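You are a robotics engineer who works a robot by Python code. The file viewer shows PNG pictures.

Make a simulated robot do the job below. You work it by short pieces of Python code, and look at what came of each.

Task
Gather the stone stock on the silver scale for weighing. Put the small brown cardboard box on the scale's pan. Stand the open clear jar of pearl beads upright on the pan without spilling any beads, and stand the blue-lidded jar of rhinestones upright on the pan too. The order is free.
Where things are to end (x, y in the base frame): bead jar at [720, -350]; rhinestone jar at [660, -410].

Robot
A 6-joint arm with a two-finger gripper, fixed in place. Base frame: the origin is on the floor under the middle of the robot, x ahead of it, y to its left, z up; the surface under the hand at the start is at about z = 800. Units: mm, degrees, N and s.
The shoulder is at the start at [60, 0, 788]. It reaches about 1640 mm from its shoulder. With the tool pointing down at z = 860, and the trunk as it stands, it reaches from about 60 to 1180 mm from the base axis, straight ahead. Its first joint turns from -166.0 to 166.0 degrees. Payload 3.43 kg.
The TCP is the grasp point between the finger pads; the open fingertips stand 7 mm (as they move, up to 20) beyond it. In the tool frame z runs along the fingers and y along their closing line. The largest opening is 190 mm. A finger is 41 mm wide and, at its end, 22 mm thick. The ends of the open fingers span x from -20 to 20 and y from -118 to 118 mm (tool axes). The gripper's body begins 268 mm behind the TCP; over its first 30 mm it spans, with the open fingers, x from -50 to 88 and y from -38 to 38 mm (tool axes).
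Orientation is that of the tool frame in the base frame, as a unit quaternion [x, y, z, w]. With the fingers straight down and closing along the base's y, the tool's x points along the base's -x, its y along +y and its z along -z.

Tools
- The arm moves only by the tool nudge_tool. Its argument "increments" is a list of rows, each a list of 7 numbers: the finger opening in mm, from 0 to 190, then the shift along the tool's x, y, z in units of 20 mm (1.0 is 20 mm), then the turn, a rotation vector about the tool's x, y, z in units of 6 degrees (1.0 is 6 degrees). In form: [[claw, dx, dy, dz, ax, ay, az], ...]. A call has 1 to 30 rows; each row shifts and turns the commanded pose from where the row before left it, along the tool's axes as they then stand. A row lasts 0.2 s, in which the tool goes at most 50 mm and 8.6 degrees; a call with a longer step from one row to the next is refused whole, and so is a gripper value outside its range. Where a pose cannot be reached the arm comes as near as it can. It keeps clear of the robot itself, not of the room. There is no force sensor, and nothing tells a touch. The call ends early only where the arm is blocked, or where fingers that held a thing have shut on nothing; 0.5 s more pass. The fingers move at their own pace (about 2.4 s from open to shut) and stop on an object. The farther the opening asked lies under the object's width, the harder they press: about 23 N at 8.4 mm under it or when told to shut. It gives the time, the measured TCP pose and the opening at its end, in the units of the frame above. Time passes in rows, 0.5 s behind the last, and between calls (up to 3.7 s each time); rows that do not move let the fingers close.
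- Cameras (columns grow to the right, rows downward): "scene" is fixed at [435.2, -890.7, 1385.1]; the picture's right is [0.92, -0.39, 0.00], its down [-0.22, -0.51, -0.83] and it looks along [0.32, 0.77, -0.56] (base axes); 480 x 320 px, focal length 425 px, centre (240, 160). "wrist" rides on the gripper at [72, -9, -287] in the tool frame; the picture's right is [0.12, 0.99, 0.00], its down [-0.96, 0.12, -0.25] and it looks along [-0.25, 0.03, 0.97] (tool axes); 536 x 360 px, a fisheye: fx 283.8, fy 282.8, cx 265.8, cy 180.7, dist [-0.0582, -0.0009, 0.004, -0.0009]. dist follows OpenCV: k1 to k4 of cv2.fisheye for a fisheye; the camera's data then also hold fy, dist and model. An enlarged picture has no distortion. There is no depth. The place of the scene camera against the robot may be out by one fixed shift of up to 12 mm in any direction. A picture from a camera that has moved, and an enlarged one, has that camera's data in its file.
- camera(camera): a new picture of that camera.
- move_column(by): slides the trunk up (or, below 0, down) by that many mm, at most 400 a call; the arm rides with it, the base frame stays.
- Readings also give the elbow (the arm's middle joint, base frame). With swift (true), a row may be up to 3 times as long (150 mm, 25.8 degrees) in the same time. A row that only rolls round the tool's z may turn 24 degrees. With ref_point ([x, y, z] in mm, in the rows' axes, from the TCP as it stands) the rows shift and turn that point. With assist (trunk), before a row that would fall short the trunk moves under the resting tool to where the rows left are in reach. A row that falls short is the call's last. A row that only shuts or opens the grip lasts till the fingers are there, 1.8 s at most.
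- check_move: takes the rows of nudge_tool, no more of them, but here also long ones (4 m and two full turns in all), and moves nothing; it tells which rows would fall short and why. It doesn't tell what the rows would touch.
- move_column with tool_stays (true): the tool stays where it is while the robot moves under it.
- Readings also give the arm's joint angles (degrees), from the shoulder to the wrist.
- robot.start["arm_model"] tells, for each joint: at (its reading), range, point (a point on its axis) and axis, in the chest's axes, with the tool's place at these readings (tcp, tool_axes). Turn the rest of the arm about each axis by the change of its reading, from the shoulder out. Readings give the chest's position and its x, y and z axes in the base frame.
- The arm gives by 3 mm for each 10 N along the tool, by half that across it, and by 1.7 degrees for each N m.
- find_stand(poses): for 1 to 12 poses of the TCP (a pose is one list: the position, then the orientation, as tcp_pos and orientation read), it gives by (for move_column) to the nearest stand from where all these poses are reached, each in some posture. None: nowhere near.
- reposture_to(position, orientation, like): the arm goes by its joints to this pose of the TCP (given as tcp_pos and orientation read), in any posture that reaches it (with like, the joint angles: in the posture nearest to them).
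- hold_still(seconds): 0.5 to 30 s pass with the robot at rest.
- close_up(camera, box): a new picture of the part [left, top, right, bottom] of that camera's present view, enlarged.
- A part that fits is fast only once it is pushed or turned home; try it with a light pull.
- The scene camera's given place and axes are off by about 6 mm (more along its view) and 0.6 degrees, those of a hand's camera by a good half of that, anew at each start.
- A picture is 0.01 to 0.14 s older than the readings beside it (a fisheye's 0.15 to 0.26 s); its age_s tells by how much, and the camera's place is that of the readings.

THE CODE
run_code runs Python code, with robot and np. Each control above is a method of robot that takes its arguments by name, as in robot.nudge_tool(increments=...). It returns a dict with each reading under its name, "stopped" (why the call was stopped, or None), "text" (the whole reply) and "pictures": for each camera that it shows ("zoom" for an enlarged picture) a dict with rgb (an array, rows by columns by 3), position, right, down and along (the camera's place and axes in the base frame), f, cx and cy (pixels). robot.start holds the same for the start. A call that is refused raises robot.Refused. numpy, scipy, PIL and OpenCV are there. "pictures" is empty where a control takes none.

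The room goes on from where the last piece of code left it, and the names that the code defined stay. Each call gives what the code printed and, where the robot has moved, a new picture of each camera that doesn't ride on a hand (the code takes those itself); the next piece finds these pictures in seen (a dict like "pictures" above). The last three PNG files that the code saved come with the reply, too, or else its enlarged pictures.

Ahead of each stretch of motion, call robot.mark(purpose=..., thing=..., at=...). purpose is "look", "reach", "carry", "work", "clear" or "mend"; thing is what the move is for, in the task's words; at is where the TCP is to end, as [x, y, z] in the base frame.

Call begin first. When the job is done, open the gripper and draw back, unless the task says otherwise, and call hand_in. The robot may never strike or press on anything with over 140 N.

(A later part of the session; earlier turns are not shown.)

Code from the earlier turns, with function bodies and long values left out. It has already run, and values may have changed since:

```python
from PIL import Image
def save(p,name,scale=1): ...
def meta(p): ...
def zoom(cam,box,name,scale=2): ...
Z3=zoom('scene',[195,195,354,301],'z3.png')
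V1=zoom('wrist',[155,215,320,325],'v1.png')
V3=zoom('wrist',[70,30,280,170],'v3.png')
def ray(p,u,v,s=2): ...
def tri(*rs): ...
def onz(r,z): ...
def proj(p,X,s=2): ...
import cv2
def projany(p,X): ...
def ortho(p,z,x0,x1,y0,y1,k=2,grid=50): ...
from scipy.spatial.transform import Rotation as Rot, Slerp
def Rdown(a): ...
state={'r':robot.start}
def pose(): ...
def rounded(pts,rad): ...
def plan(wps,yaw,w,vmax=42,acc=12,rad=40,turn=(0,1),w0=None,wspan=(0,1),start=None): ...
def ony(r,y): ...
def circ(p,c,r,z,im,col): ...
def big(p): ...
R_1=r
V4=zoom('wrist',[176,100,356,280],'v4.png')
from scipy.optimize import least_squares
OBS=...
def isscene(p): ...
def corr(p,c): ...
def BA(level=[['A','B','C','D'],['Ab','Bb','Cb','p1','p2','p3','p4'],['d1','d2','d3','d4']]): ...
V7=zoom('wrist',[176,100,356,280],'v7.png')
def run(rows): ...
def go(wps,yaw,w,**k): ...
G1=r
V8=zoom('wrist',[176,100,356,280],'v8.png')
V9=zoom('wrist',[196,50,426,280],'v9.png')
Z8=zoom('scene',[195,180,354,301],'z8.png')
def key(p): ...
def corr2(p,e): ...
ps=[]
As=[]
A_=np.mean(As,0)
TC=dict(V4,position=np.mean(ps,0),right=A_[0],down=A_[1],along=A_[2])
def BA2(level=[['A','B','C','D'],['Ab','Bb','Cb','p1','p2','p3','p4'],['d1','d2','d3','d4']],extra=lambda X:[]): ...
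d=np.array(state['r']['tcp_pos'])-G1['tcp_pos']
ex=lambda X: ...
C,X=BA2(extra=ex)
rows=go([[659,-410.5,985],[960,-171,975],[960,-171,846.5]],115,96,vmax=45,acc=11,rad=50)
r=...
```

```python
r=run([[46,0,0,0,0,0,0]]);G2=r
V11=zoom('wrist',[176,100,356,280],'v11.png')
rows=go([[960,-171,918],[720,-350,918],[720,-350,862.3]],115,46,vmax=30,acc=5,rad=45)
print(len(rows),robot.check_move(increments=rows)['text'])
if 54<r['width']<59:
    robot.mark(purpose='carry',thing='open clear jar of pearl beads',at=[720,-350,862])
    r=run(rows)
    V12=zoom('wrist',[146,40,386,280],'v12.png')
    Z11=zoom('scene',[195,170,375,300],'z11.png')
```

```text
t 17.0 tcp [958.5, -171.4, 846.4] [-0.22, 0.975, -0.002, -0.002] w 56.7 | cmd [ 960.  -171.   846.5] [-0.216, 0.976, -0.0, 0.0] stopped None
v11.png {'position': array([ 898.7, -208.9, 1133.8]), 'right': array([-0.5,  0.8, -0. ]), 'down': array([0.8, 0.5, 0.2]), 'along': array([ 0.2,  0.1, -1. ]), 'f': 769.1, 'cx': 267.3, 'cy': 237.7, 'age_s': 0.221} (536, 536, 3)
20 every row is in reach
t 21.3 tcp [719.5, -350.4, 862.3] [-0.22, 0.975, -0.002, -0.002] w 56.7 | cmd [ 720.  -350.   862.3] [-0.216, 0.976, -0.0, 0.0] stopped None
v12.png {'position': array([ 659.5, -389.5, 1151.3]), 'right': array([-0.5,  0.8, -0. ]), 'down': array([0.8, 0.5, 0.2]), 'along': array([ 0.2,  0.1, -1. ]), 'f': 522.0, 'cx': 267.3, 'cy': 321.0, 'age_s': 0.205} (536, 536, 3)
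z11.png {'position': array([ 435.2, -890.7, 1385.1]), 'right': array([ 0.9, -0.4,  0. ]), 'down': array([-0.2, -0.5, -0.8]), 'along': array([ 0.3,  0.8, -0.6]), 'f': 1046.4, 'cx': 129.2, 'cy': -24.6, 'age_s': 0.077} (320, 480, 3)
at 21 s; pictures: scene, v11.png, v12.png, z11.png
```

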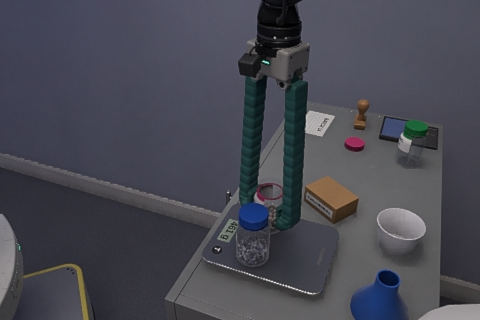

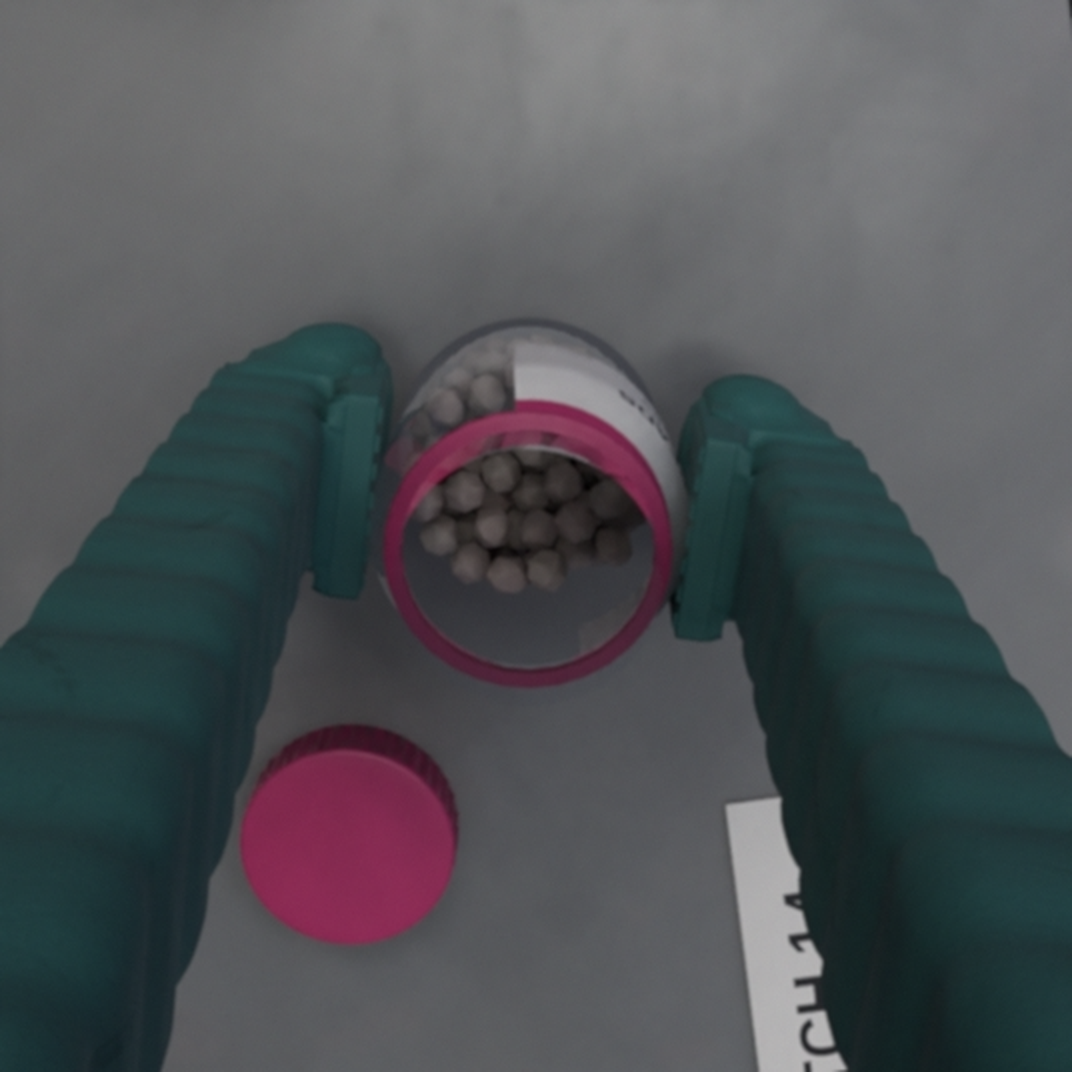

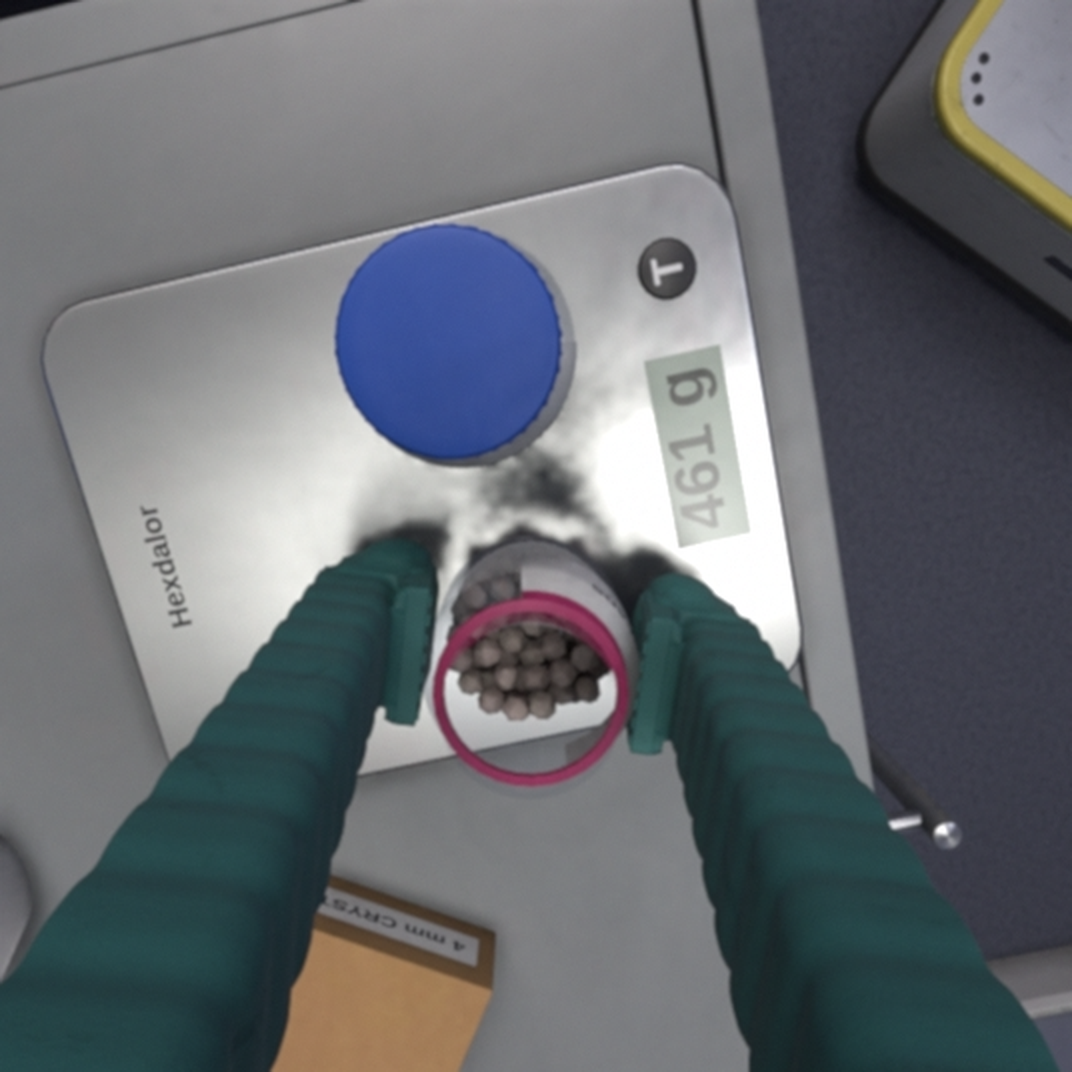

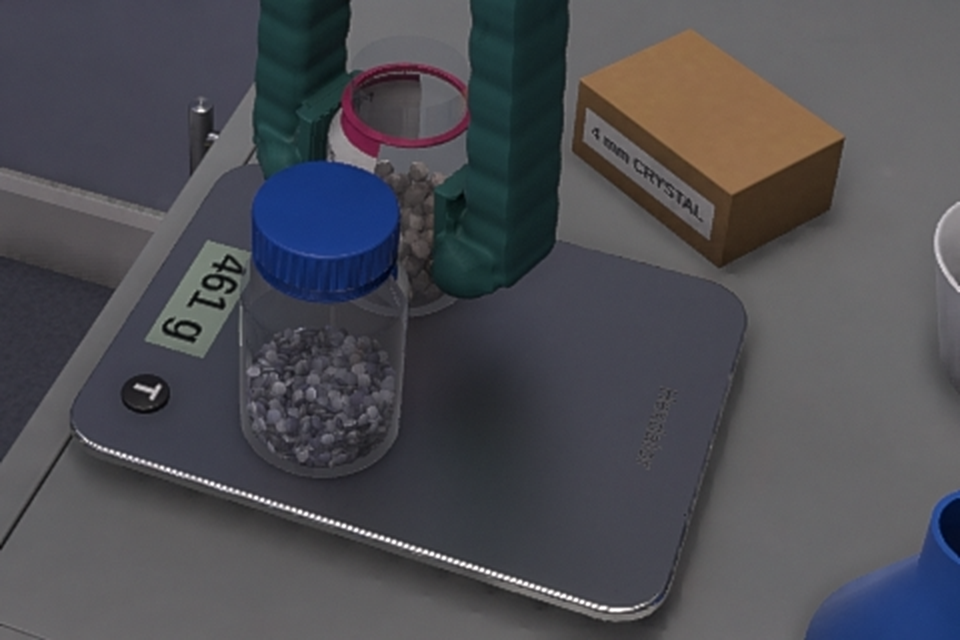

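```python
robot.mark(purpose='clear',thing='open clear jar of pearl beads',at=[720,-350,862])
r=run([[96,0,0,0,0,0,0]])
rows=go([[720,-350,980],[871.3,-332.7,950],[871.3,-332.7,824]],101.2,130,vmax=40,acc=9,rad=45,turn=(0.25,0.75),w0=96,wspan=(0.15,0.55))
print(len(rows),state['path'],robot.check_move(increments=rows)['text'])
if r['width']>88:
    robot.mark(purpose='reach',thing='small brown cardboard box',at=[871,-333,824])
    r=run(rows)
    V13=zoom('wrist',[176,100,356,280],'v13.png')
    Z12=zoom('scene',[195,150,420,300],'z12.png')
im,f=ortho(corr(V12,C),816.5,540,940,-580,-230)
u=np.array([1,-1])/2**.5;v=np.array([1,1])/2**.5;bc=np.array([746,-436])
cv2.polylines(im,[np.array([f(*(bc+a*32*u+b*45*v)) for a,b in[(1,1),(1,-1),(-1,-1),(-1,1)]])],True,(255,0,0),1)
for c in [(720,-350),(660,-410)]: cv2.circle(im,f(*c),58,(255,0,0),1)
Image.fromarray(im).save('o3.png')
```

```text
t 22.5 tcp [719.6, -352.4, 861.5] [-0.22, 0.975, -0.002, -0.002] w 96.3 | cmd [ 720.  -350.   862.3] [-0.216, 0.976, -0.0, 0.0] stopped None
14 [[ 720.  -350.   866.6]
 [ 720.  -350.   879.4]
 [ 720.  -350.   900.8]
 [ 720.  -350.   930.7]
 [ 730.3 -348.8  966. ]
 [ 766.4 -344.7  970.8]
 [ 803.4 -340.5  963.5]
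 [ 840.1 -336.3  955. ]
 [ 866.9 -333.2  929.8]
 [ 871.3 -332.7  892.4]
 [ 871.3 -332.7  862.5]
 [ 871.3 -332.7  841.1]
 [ 871.3 -332.7  828.3]
 [ 871.3 -332.7  824. ]] every row is in reach
t 25.7 tcp [870.3, -332.5, 823.8] [-0.096, 0.995, 0.0, 0.0] w 129.5 | cmd [ 871.3 -332.7  824. ] [-0.098, 0.995, -0.0, 0.0] stopped None
v13.png {'position': array([ 800.9, -355.4, 1110.8]), 'right': array([-0.3,  1. ,  0. ]), 'down': array([0.9, 0.3, 0.2]), 'along': array([ 0.2,  0.1, -1. ]), 'f': 769.1, 'cx': 267.3, 'cy': 237.7, 'age_s': 0.222} (536, 536, 3)
z12.png {'position': array([ 435.2, -890.7, 1385.1]), 'right': array([ 0.9, -0.4,  0. ]), 'down': array([-0.2, -0.5, -0.8]), 'along': array([ 0.3,  0.8, -0.6]), 'f': 906.9, 'cx': 96.0, 'cy': 21.3, 'age_s': 0.06} (320, 480, 3)
at 26 s; pictures: scene, v13.png, z12.png, o3.png
```

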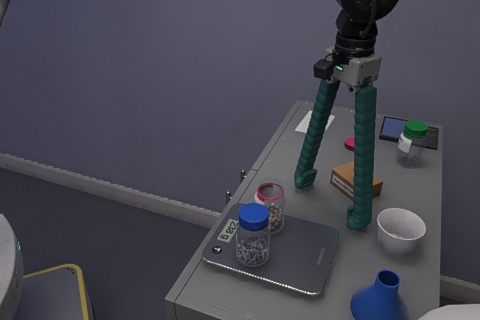

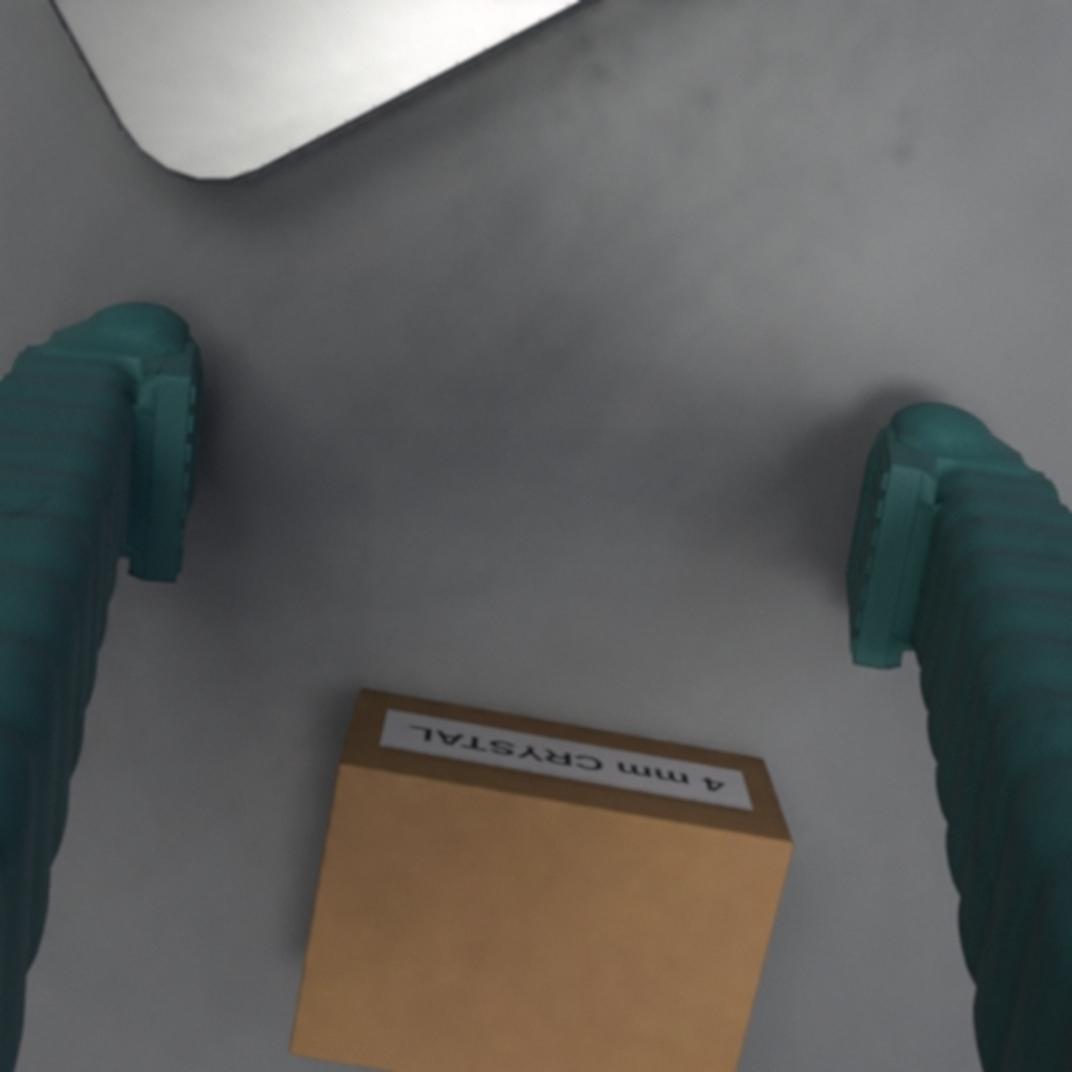

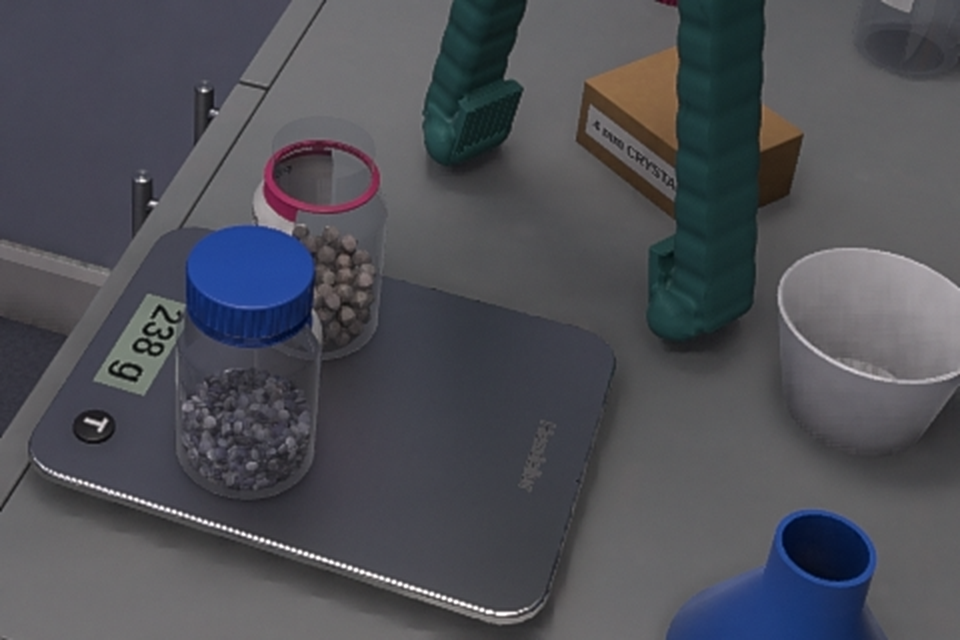

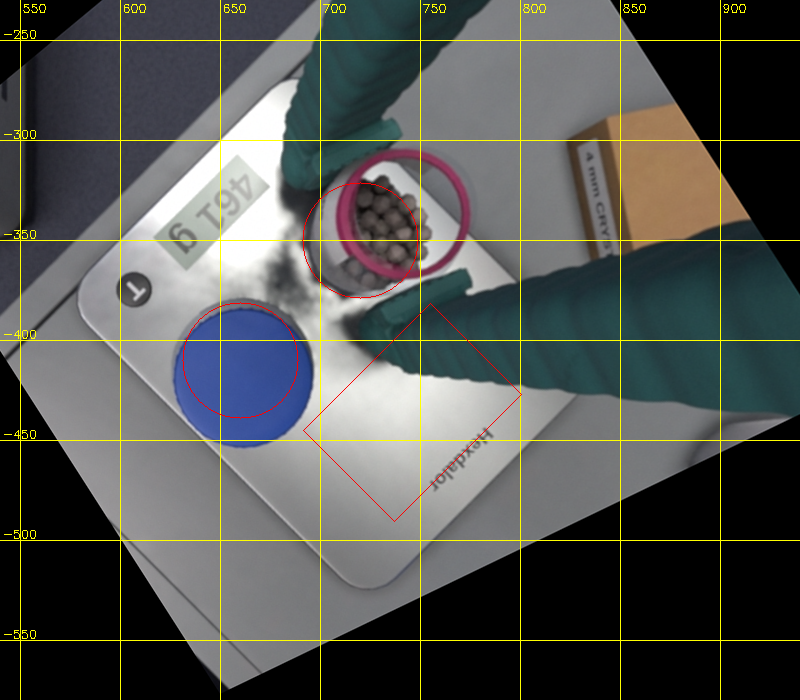

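```python
V14=zoom('wrist',[176,150,356,330],'v14.png')
Z13=zoom('scene',[180,80,480,320],'z13.png')
W2=robot.camera(camera='wrist')['pictures']['wrist'];save(W2,'w2.png',2)
q=corr(V13,C)
for uv in [(792,842),(339,763),(291,1051)]: print(onz(ray(q,*uv),838.5))
for uv in [(763,758),(361,688)]: print(onz(ray(q,*uv),800))
```

```text
v14.png {'position': array([ 800.9, -355.4, 1110.8]), 'right': array([-0.3,  1. ,  0. ]), 'down': array([0.9, 0.3, 0.2]), 'along': array([ 0.2,  0.1, -1. ]), 'f': 713.2, 'cx': 267.1, 'cy': 85.2, 'age_s': 0.222} (536, 536, 3)
z13.png {'position': array([ 435.2, -890.7, 1385.1]), 'right': array([ 0.9, -0.4,  0. ]), 'down': array([-0.2, -0.5, -0.8]), 'along': array([ 0.3,  0.8, -0.6]), 'f': 566.8, 'cx': 160.0, 'cy': 106.7, 'age_s': 0.06} (320, 480, 3)
[ 916.6 -262.7  838.5]
[ 928.4 -350.6  838.5]
[ 991.3 -341.9  838.5]
[ 916.5 -262.8  800. ]
[ 928.5 -350.6  800. ]
at 26 s; pictures: v14.png, z13.png, w2.png
```

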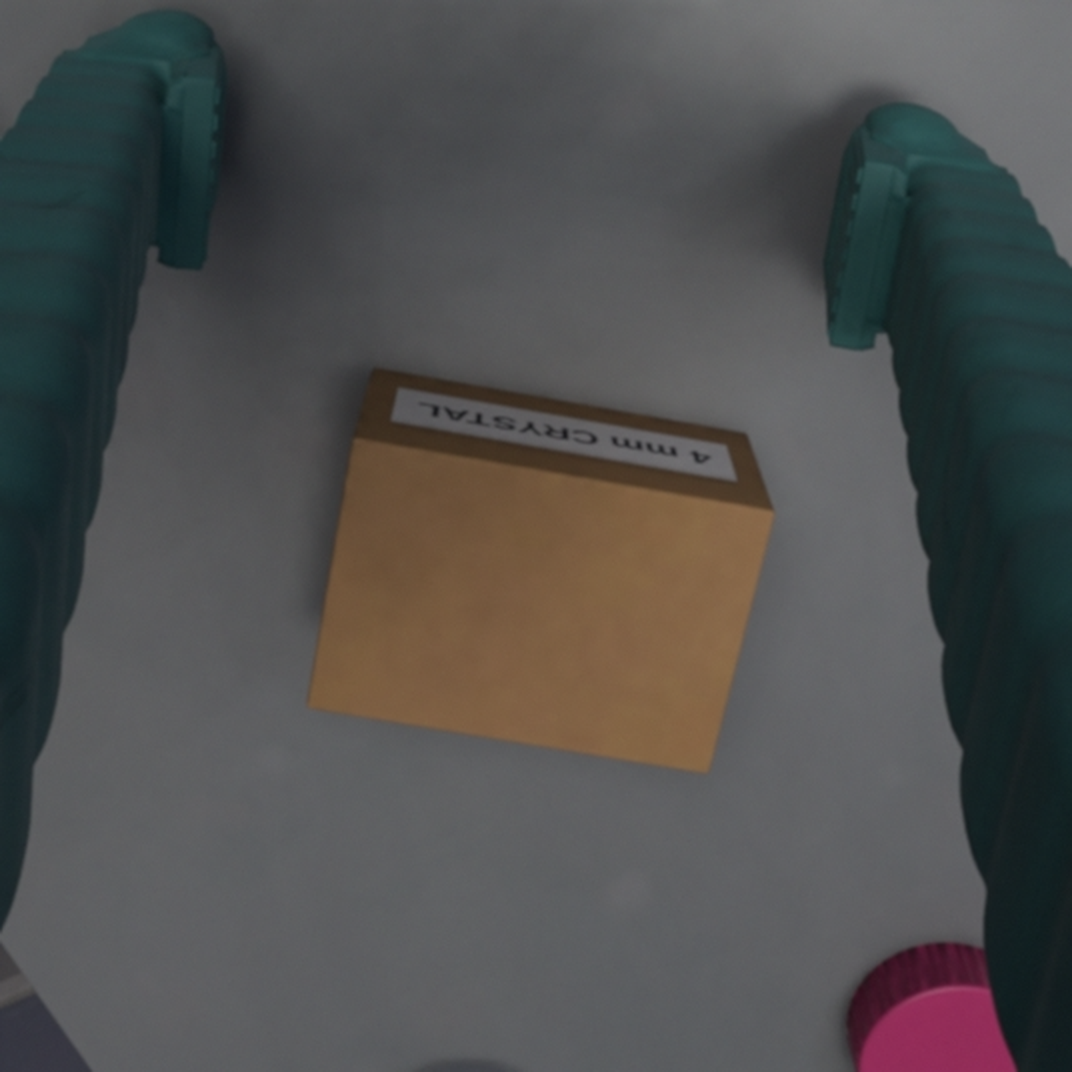

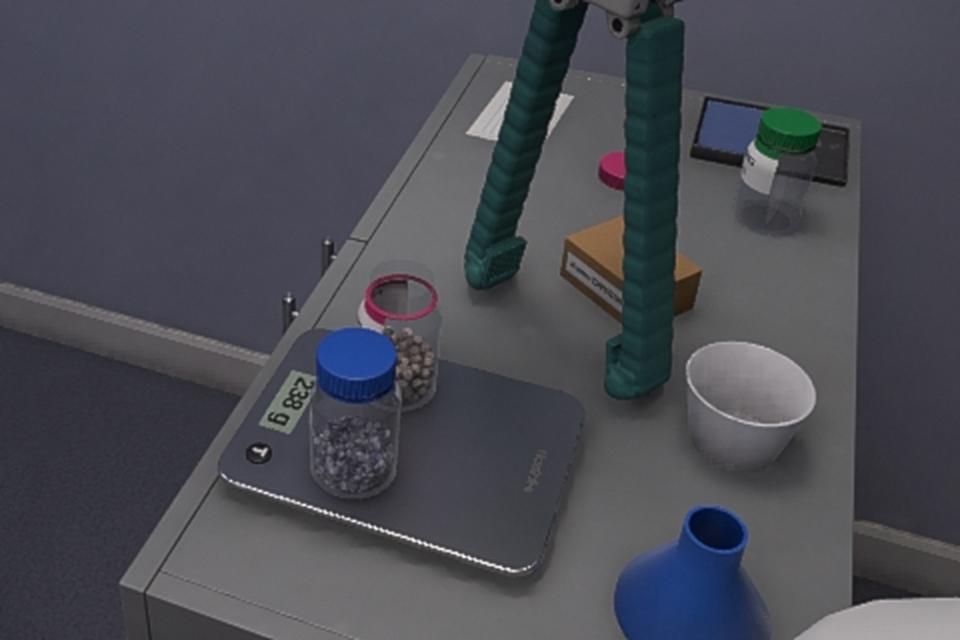

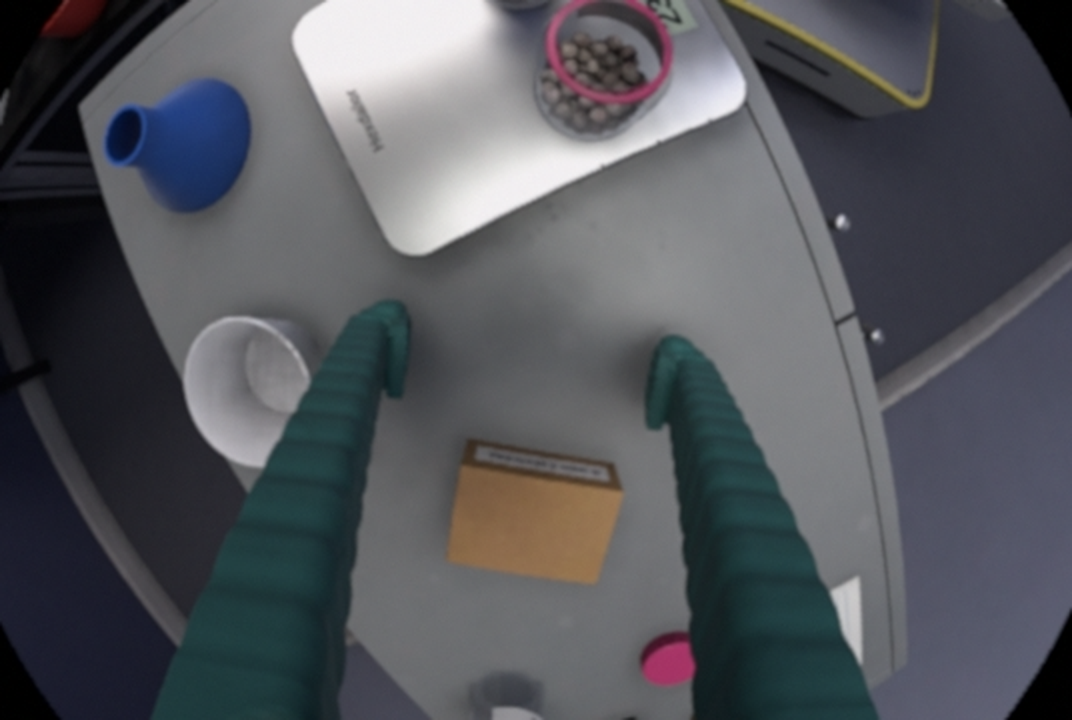

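```python
q=corr(V14,C);cs=np.array([onz(ray(q,*uv),838.5) for uv in [(774,511),(354,437),(307,707),(709,773)]]);print(cs,cs.mean(0))
rows=go([[887,-311.5],[954.8,-302.4-0,824]] if False else [[887,-311.5,824.5],[954.8,-302.4,824]],97.7,130,vmax=25,acc=8,rad=20,turn=(0,0.5))
print(state['path'])
robot.mark(purpose='reach',thing='small brown cardboard box',at=[955,-302,824])
r=run(rows)
V15=zoom('wrist',[176,100,356,280],'v15.png')
print('cup',onz(ray(corr(Z13,C),750,383),858),onz(ray(corr(Z13,C),742,440),800),'vase',tri(ray(corr(Z13,C),716,529),ray(corr(V3,C),178,792)))
```

```text
[[ 916.6 -262.4  838.5]
 [ 928.3 -350.4  838.5]
 [ 992.1 -341.9  838.5]
 [ 980.1 -253.6  838.5]] [ 954.3 -302.1  838.5]
[[ 873.6 -329.6  824.1]
 [ 881.  -320.9  824.3]
 [ 897.2 -311.1  824.4]
 [ 920.7 -307.   824.3]
 [ 939.6 -304.4  824.1]
 [ 951.  -302.9  824. ]
 [ 954.8 -302.4  824. ]]
t 27.5 tcp [954.1, -302.1, 822.9] [-0.071, 0.997, -0.001, -0.002] w 129.5 | cmd [ 954.8 -302.4  824. ] [-0.067, 0.998, 0.0, -0.0] stopped None
v15.png {'position': array([ 886.3, -322.2, 1111.2]), 'right': array([-0.3,  1. , -0. ]), 'down': array([0.9, 0.3, 0.2]), 'along': array([ 0.2,  0.1, -1. ]), 'f': 769.1, 'cx': 267.3, 'cy': 237.7, 'age_s': 0.215} (536, 536, 3)
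cup [ 919.8 -478.2  858. ] [ 929.2 -477.4  800. ] vase (array([ 803.8, -580.5,  876. ]), [0.3224842599448817, 0.32248425994503804])
at 28 s; pictures: scene, v15.png
```

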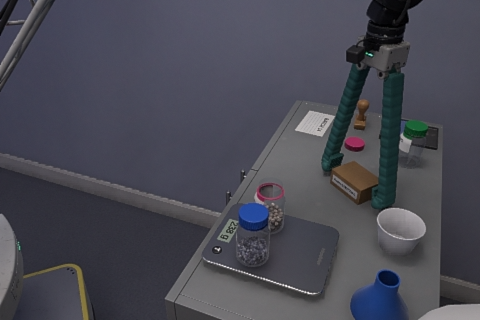

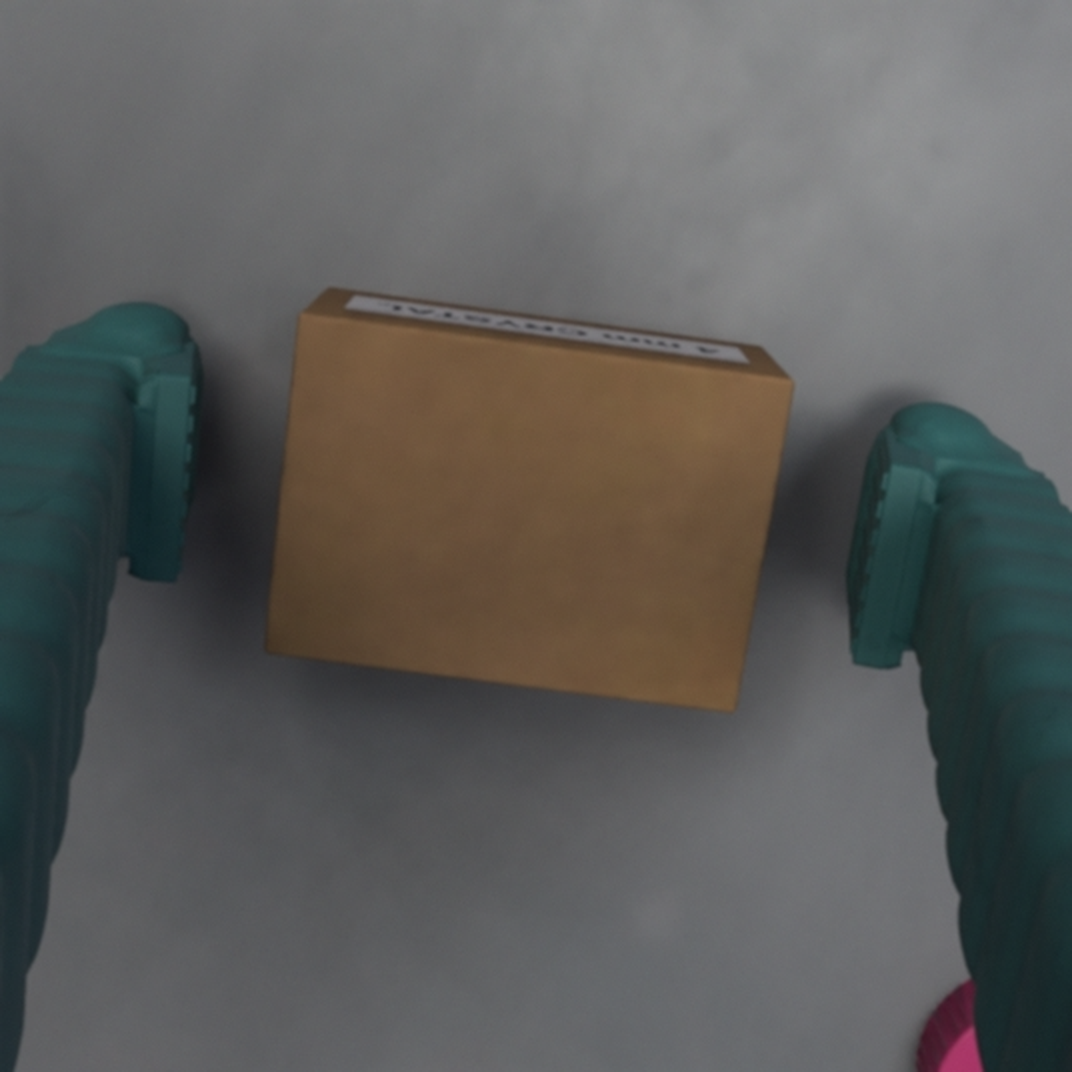

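```python
r=run([[80,0,0,0,0,0,0]]);G3=r
V16=zoom('wrist',[176,100,356,280],'v16.png')
rows=go([[954.8,-302.4,888],[747,-437,888],[747,-437,839.8]],45,80,vmax=32,acc=6,rad=40,turn=(0.12,0.66))
p,R=state['cmd']
for w in rows:
    p=p+R.apply(np.array(w[1:4])*20);R=R*Rot.from_rotvec(np.radians(np.array(w[4:])*6));o=[]
    for c,rr in [((720,-350),29),((660,-410),29),((920,-478),45),((800,-565),43)]:
        l=np.abs(R.inv().apply(np.array([c[0],c[1],p[2]])-p)[:2])
        o.append(min(np.linalg.norm(np.maximum(l-h,0)) for h in ([32,45],[21,70]))-rr)
    print(p,np.array(o))
print(len(rows),robot.check_move(increments=rows)['text'])
```

```text
t 28.7 tcp [956.1, -301.0, 823.1] [-0.067, 0.998, -0.001, -0.002] w 92.7 | cmd [ 954.8 -302.4  824. ] [-0.067, 0.998, 0.0, -0.0] stopped None
v16.png {'position': array([ 886.7, -321.3, 1110.3]), 'right': array([-0.3,  1. , -0. ]), 'down': array([0.9, 0.2, 0.2]), 'along': array([ 0.2,  0.1, -1. ]), 'f': 769.1, 'cx': 267.3, 'cy': 237.7, 'age_s': 0.211} (536, 536, 3)
[ 954.8 -302.4  826.4] [178.1 246.4  61.  195.4]
[ 954.8 -302.4  833.7] [178.1 246.4  61.  195.4]
[ 954.8 -302.4  845.9] [178.1 246.4  61.  195.4]
[ 953.3 -303.3  862.8] [176.5 244.8  59.8 193.7]
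[ 943.6 -309.7  880.9] [163.5 229.5  52.9 179.7]
[ 922.9 -323.   887.9] [137.8 201.8  39.3 155.6]
[ 901.1 -337.2  888. ] [112.1 173.6  24.6 133.9]
[ 879.3 -351.3  888. ] [ 88.2 145.   26.5 114.9]
[ 857.5 -365.4  888. ] [ 66.8 116.   35.9  91.8]
[ 835.7 -379.5  888. ] [49.1 88.5 49.6 74.4]
[ 813.9 -393.6  888. ] [36.4 62.6 57.7 65.8]
[ 792.1 -407.8  888. ] [30.8 46.1 63.1 59.2]
[ 770.4 -421.9  886.9] [25.4 30.8 70.4 53.8]
[ 754.5 -432.2  876.7] [21.5 21.8 79.  52.6]
[ 748.2 -436.2  861.6] [19.9 19.9 82.9 53.1]
[ 747.  -437.   849.5] [19.6 19.6 83.7 53.3]
[ 747.  -437.   842.2] [19.6 19.6 83.7 53.3]
[ 747.  -437.   839.8] [19.6 19.6 83.7 53.3]
18 every row is in reach
at 29 s; pictures: scene, v16.png
```

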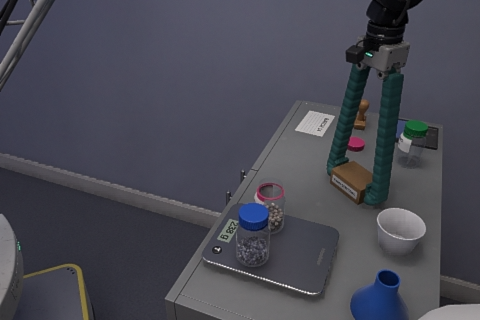

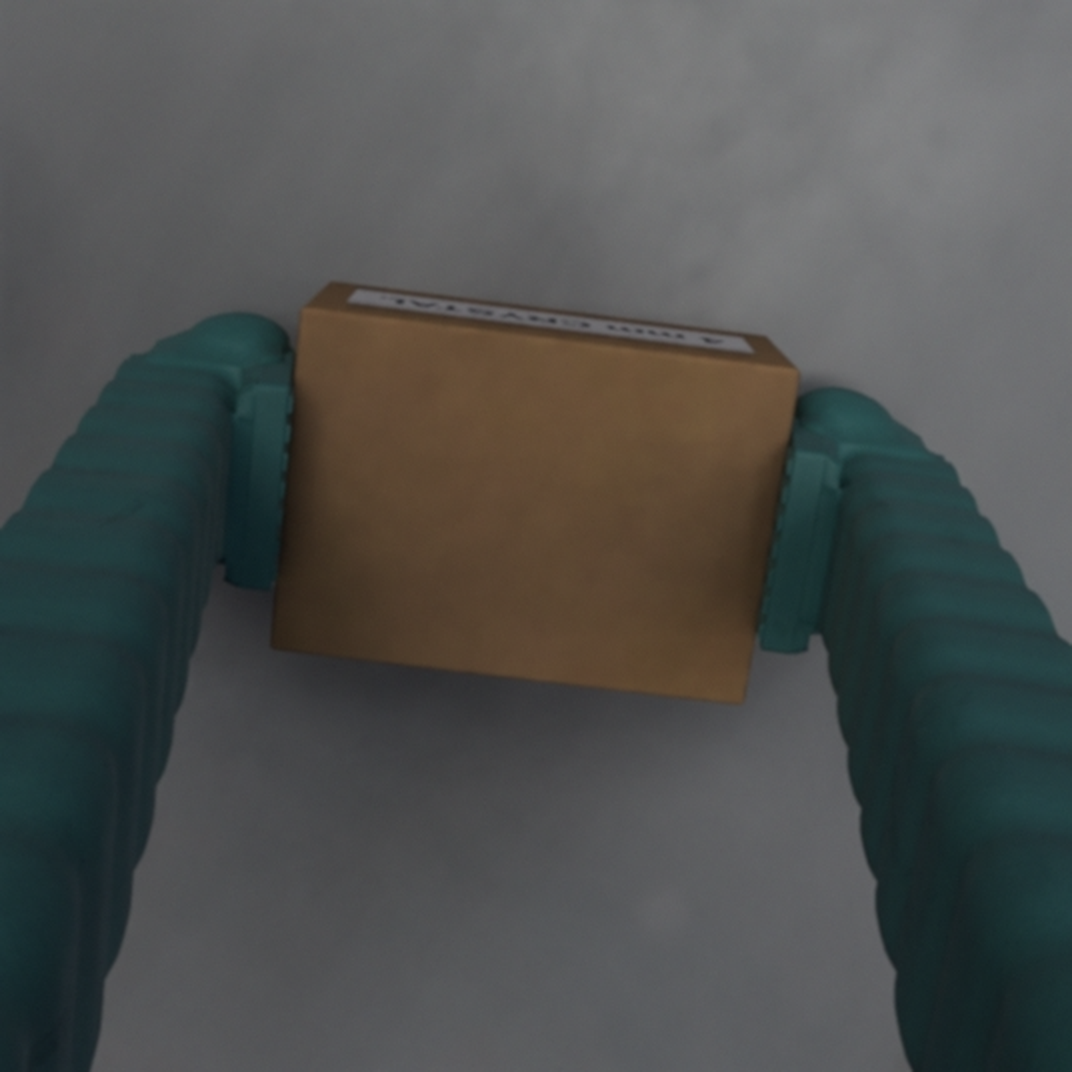

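```python
robot.mark(purpose='carry',thing='small brown cardboard box',at=[747,-437,840])
r=run(rows)
V17=zoom('wrist',[146,40,386,280],'v17.png')
Z14=zoom('scene',[195,170,375,300],'z14.png')
```

```text
t 32.5 tcp [746.9, -438.4, 841.2] [0.382, 0.924, 0.0, -0.002] w 92.7 | cmd [ 747.  -437.   839.8] [0.383, 0.924, 0.0, 0.0] stopped None
v17.png {'position': array([ 689.7, -395.5, 1127.8]), 'right': array([ 0.6,  0.8, -0. ]), 'down': array([ 0.8, -0.6,  0.2]), 'along': array([ 0.2, -0.2, -1. ]), 'f': 522.0, 'cx': 267.3, 'cy': 321.0, 'age_s': 0.196} (536, 536, 3)
z14.png {'position': array([ 435.2, -890.7, 1385.1]), 'right': array([ 0.9, -0.4,  0. ]), 'down': array([-0.2, -0.5, -0.8]), 'along': array([ 0.3,  0.8, -0.6]), 'f': 1046.4, 'cx': 129.2, 'cy': -24.6, 'age_s': 0.101} (320, 480, 3)
at 33 s; pictures: scene, v17.png, z14.png
```

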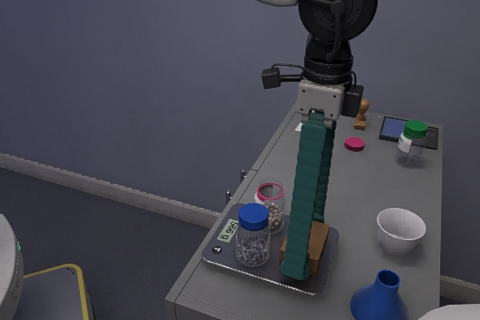

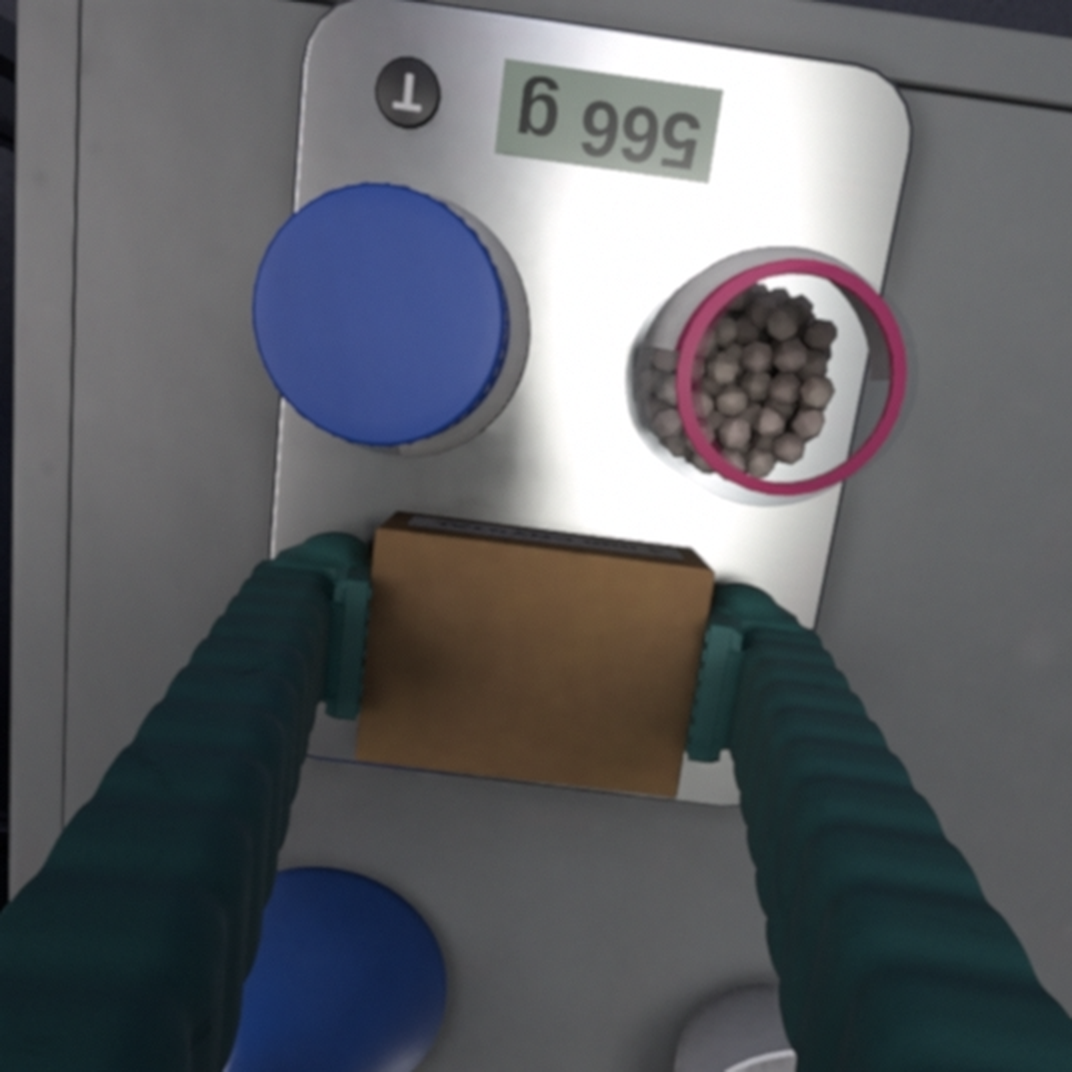

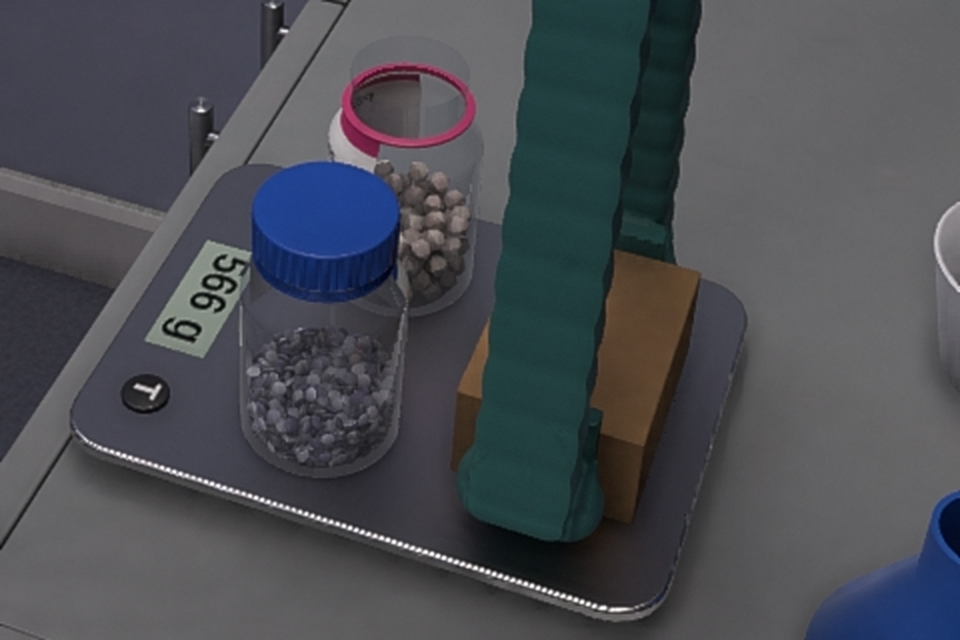

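```python
robot.mark(purpose='clear',thing='small brown cardboard box',at=[747,-437,1030])
r=run([[128,0,0,0,0,0,0]]+go([[747,-437,1030]],45,128,vmax=40,acc=9))
V18=zoom('wrist',[176,50,356,230],'v18.png')
Z15=zoom('scene',[195,170,375,300],'z15.png')
Z16=zoom('scene',[180,80,480,320],'z16.png')
```

```text
t 35.9 tcp [748.0, -439.0, 1029.6] [0.382, 0.924, 0.0, -0.002] w 127.7 | cmd [ 747. -437. 1030.] [0.383, 0.924, -0.0, 0.0] stopped None
v18.png {'position': array([ 691.2, -395.2, 1318.9]), 'right': array([ 0.6,  0.8, -0. ]), 'down': array([ 0.8, -0.6,  0.2]), 'along': array([ 0.2, -0.2, -1. ]), 'f': 736.9, 'cx': 267.1, 'cy': 395.2, 'age_s': 0.217} (536, 536, 3)
z15.png {'position': array([ 435.2, -890.7, 1385.1]), 'right': array([ 0.9, -0.4,  0. ]), 'down': array([-0.2, -0.5, -0.8]), 'along': array([ 0.3,  0.8, -0.6]), 'f': 1046.4, 'cx': 129.2, 'cy': -24.6, 'age_s': 0.088} (320, 480, 3)
z16.png {'position': array([ 435.2, -890.7, 1385.1]), 'right': array([ 0.9, -0.4,  0. ]), 'down': array([-0.2, -0.5, -0.8]), 'along': array([ 0.3,  0.8, -0.6]), 'f': 566.8, 'cx': 160.0, 'cy': 106.7, 'age_s': 0.088} (320, 480, 3)
at 36 s; pictures: scene, v18.png, z15.png, z16.png
```

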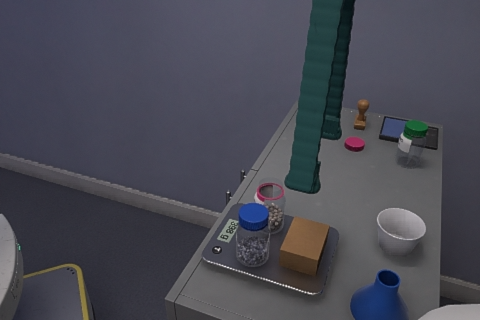

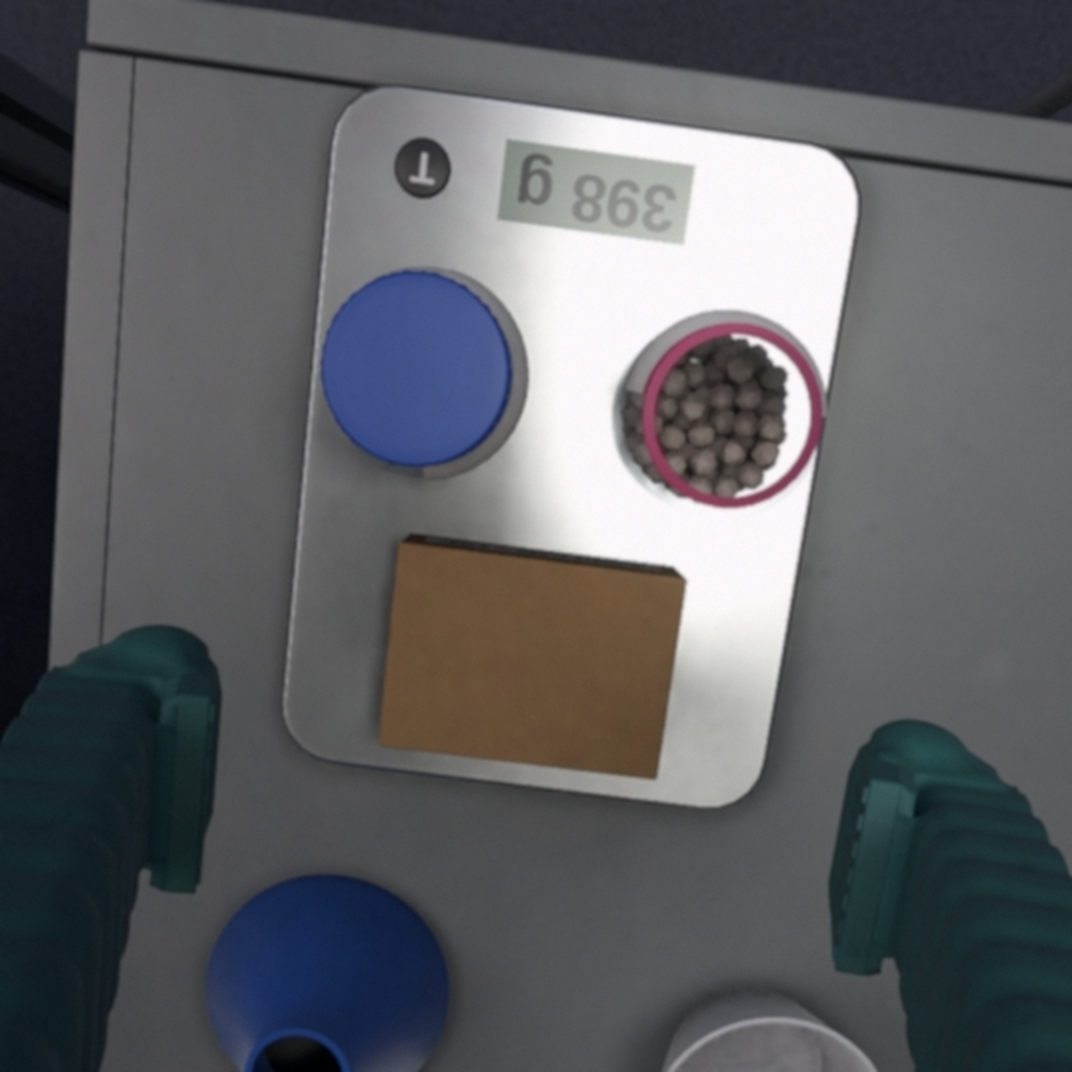

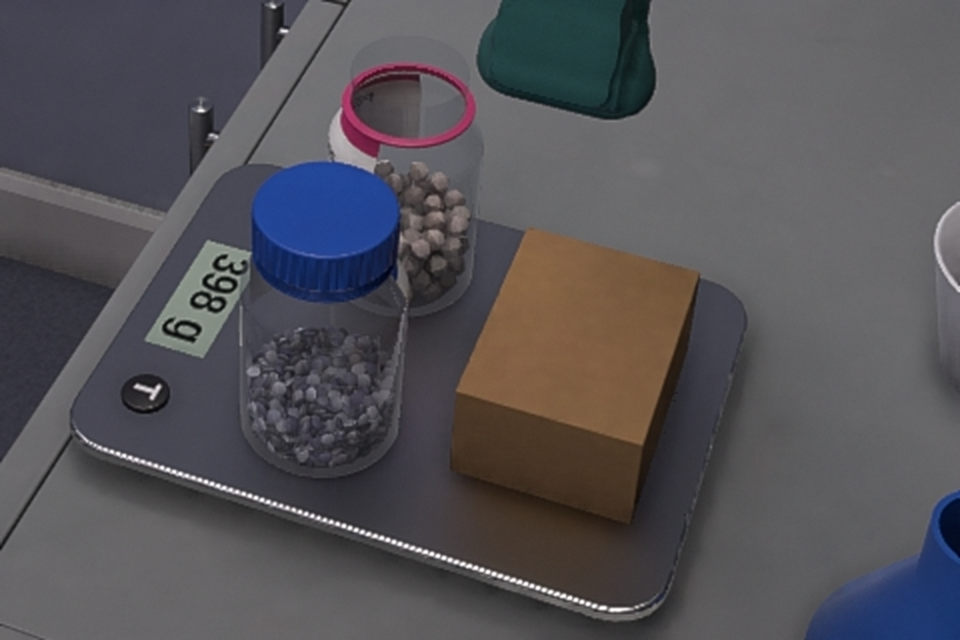

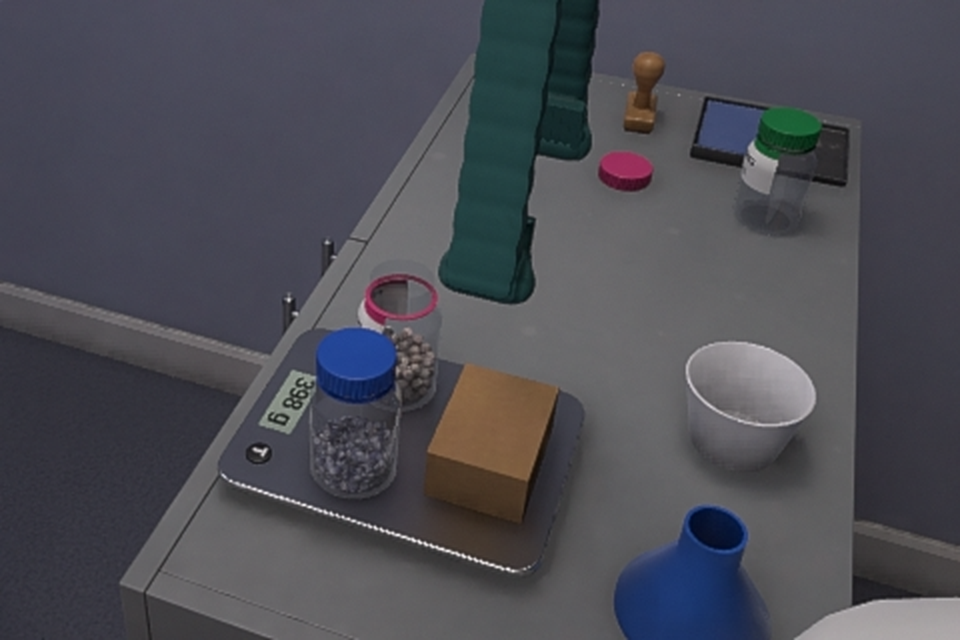

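```python
print('blue',tri(ray(corr(V18,C),416,368),ray(corr(V17,C),379,314),ray(corr(Z15,C),325,209)))
print('bead',tri(ray(corr(V18,C),733,415),ray(corr(V17,C),792,377),ray(corr(Z15,C),409,105)))
```

```text
blue (array([ 659.8, -409.4,  916.2]), [0.4990436131840547, 0.14029374003287878, 0.5934637157125968])
bead (array([ 721.5, -349. ,  897.2]), [0.8123366896745473, 0.6693401829056091, 0.3942448040199005])
at 36 s; pictures: none, as the robot has not moved
```

Request:
hand_in()

```text
Handed in.
```

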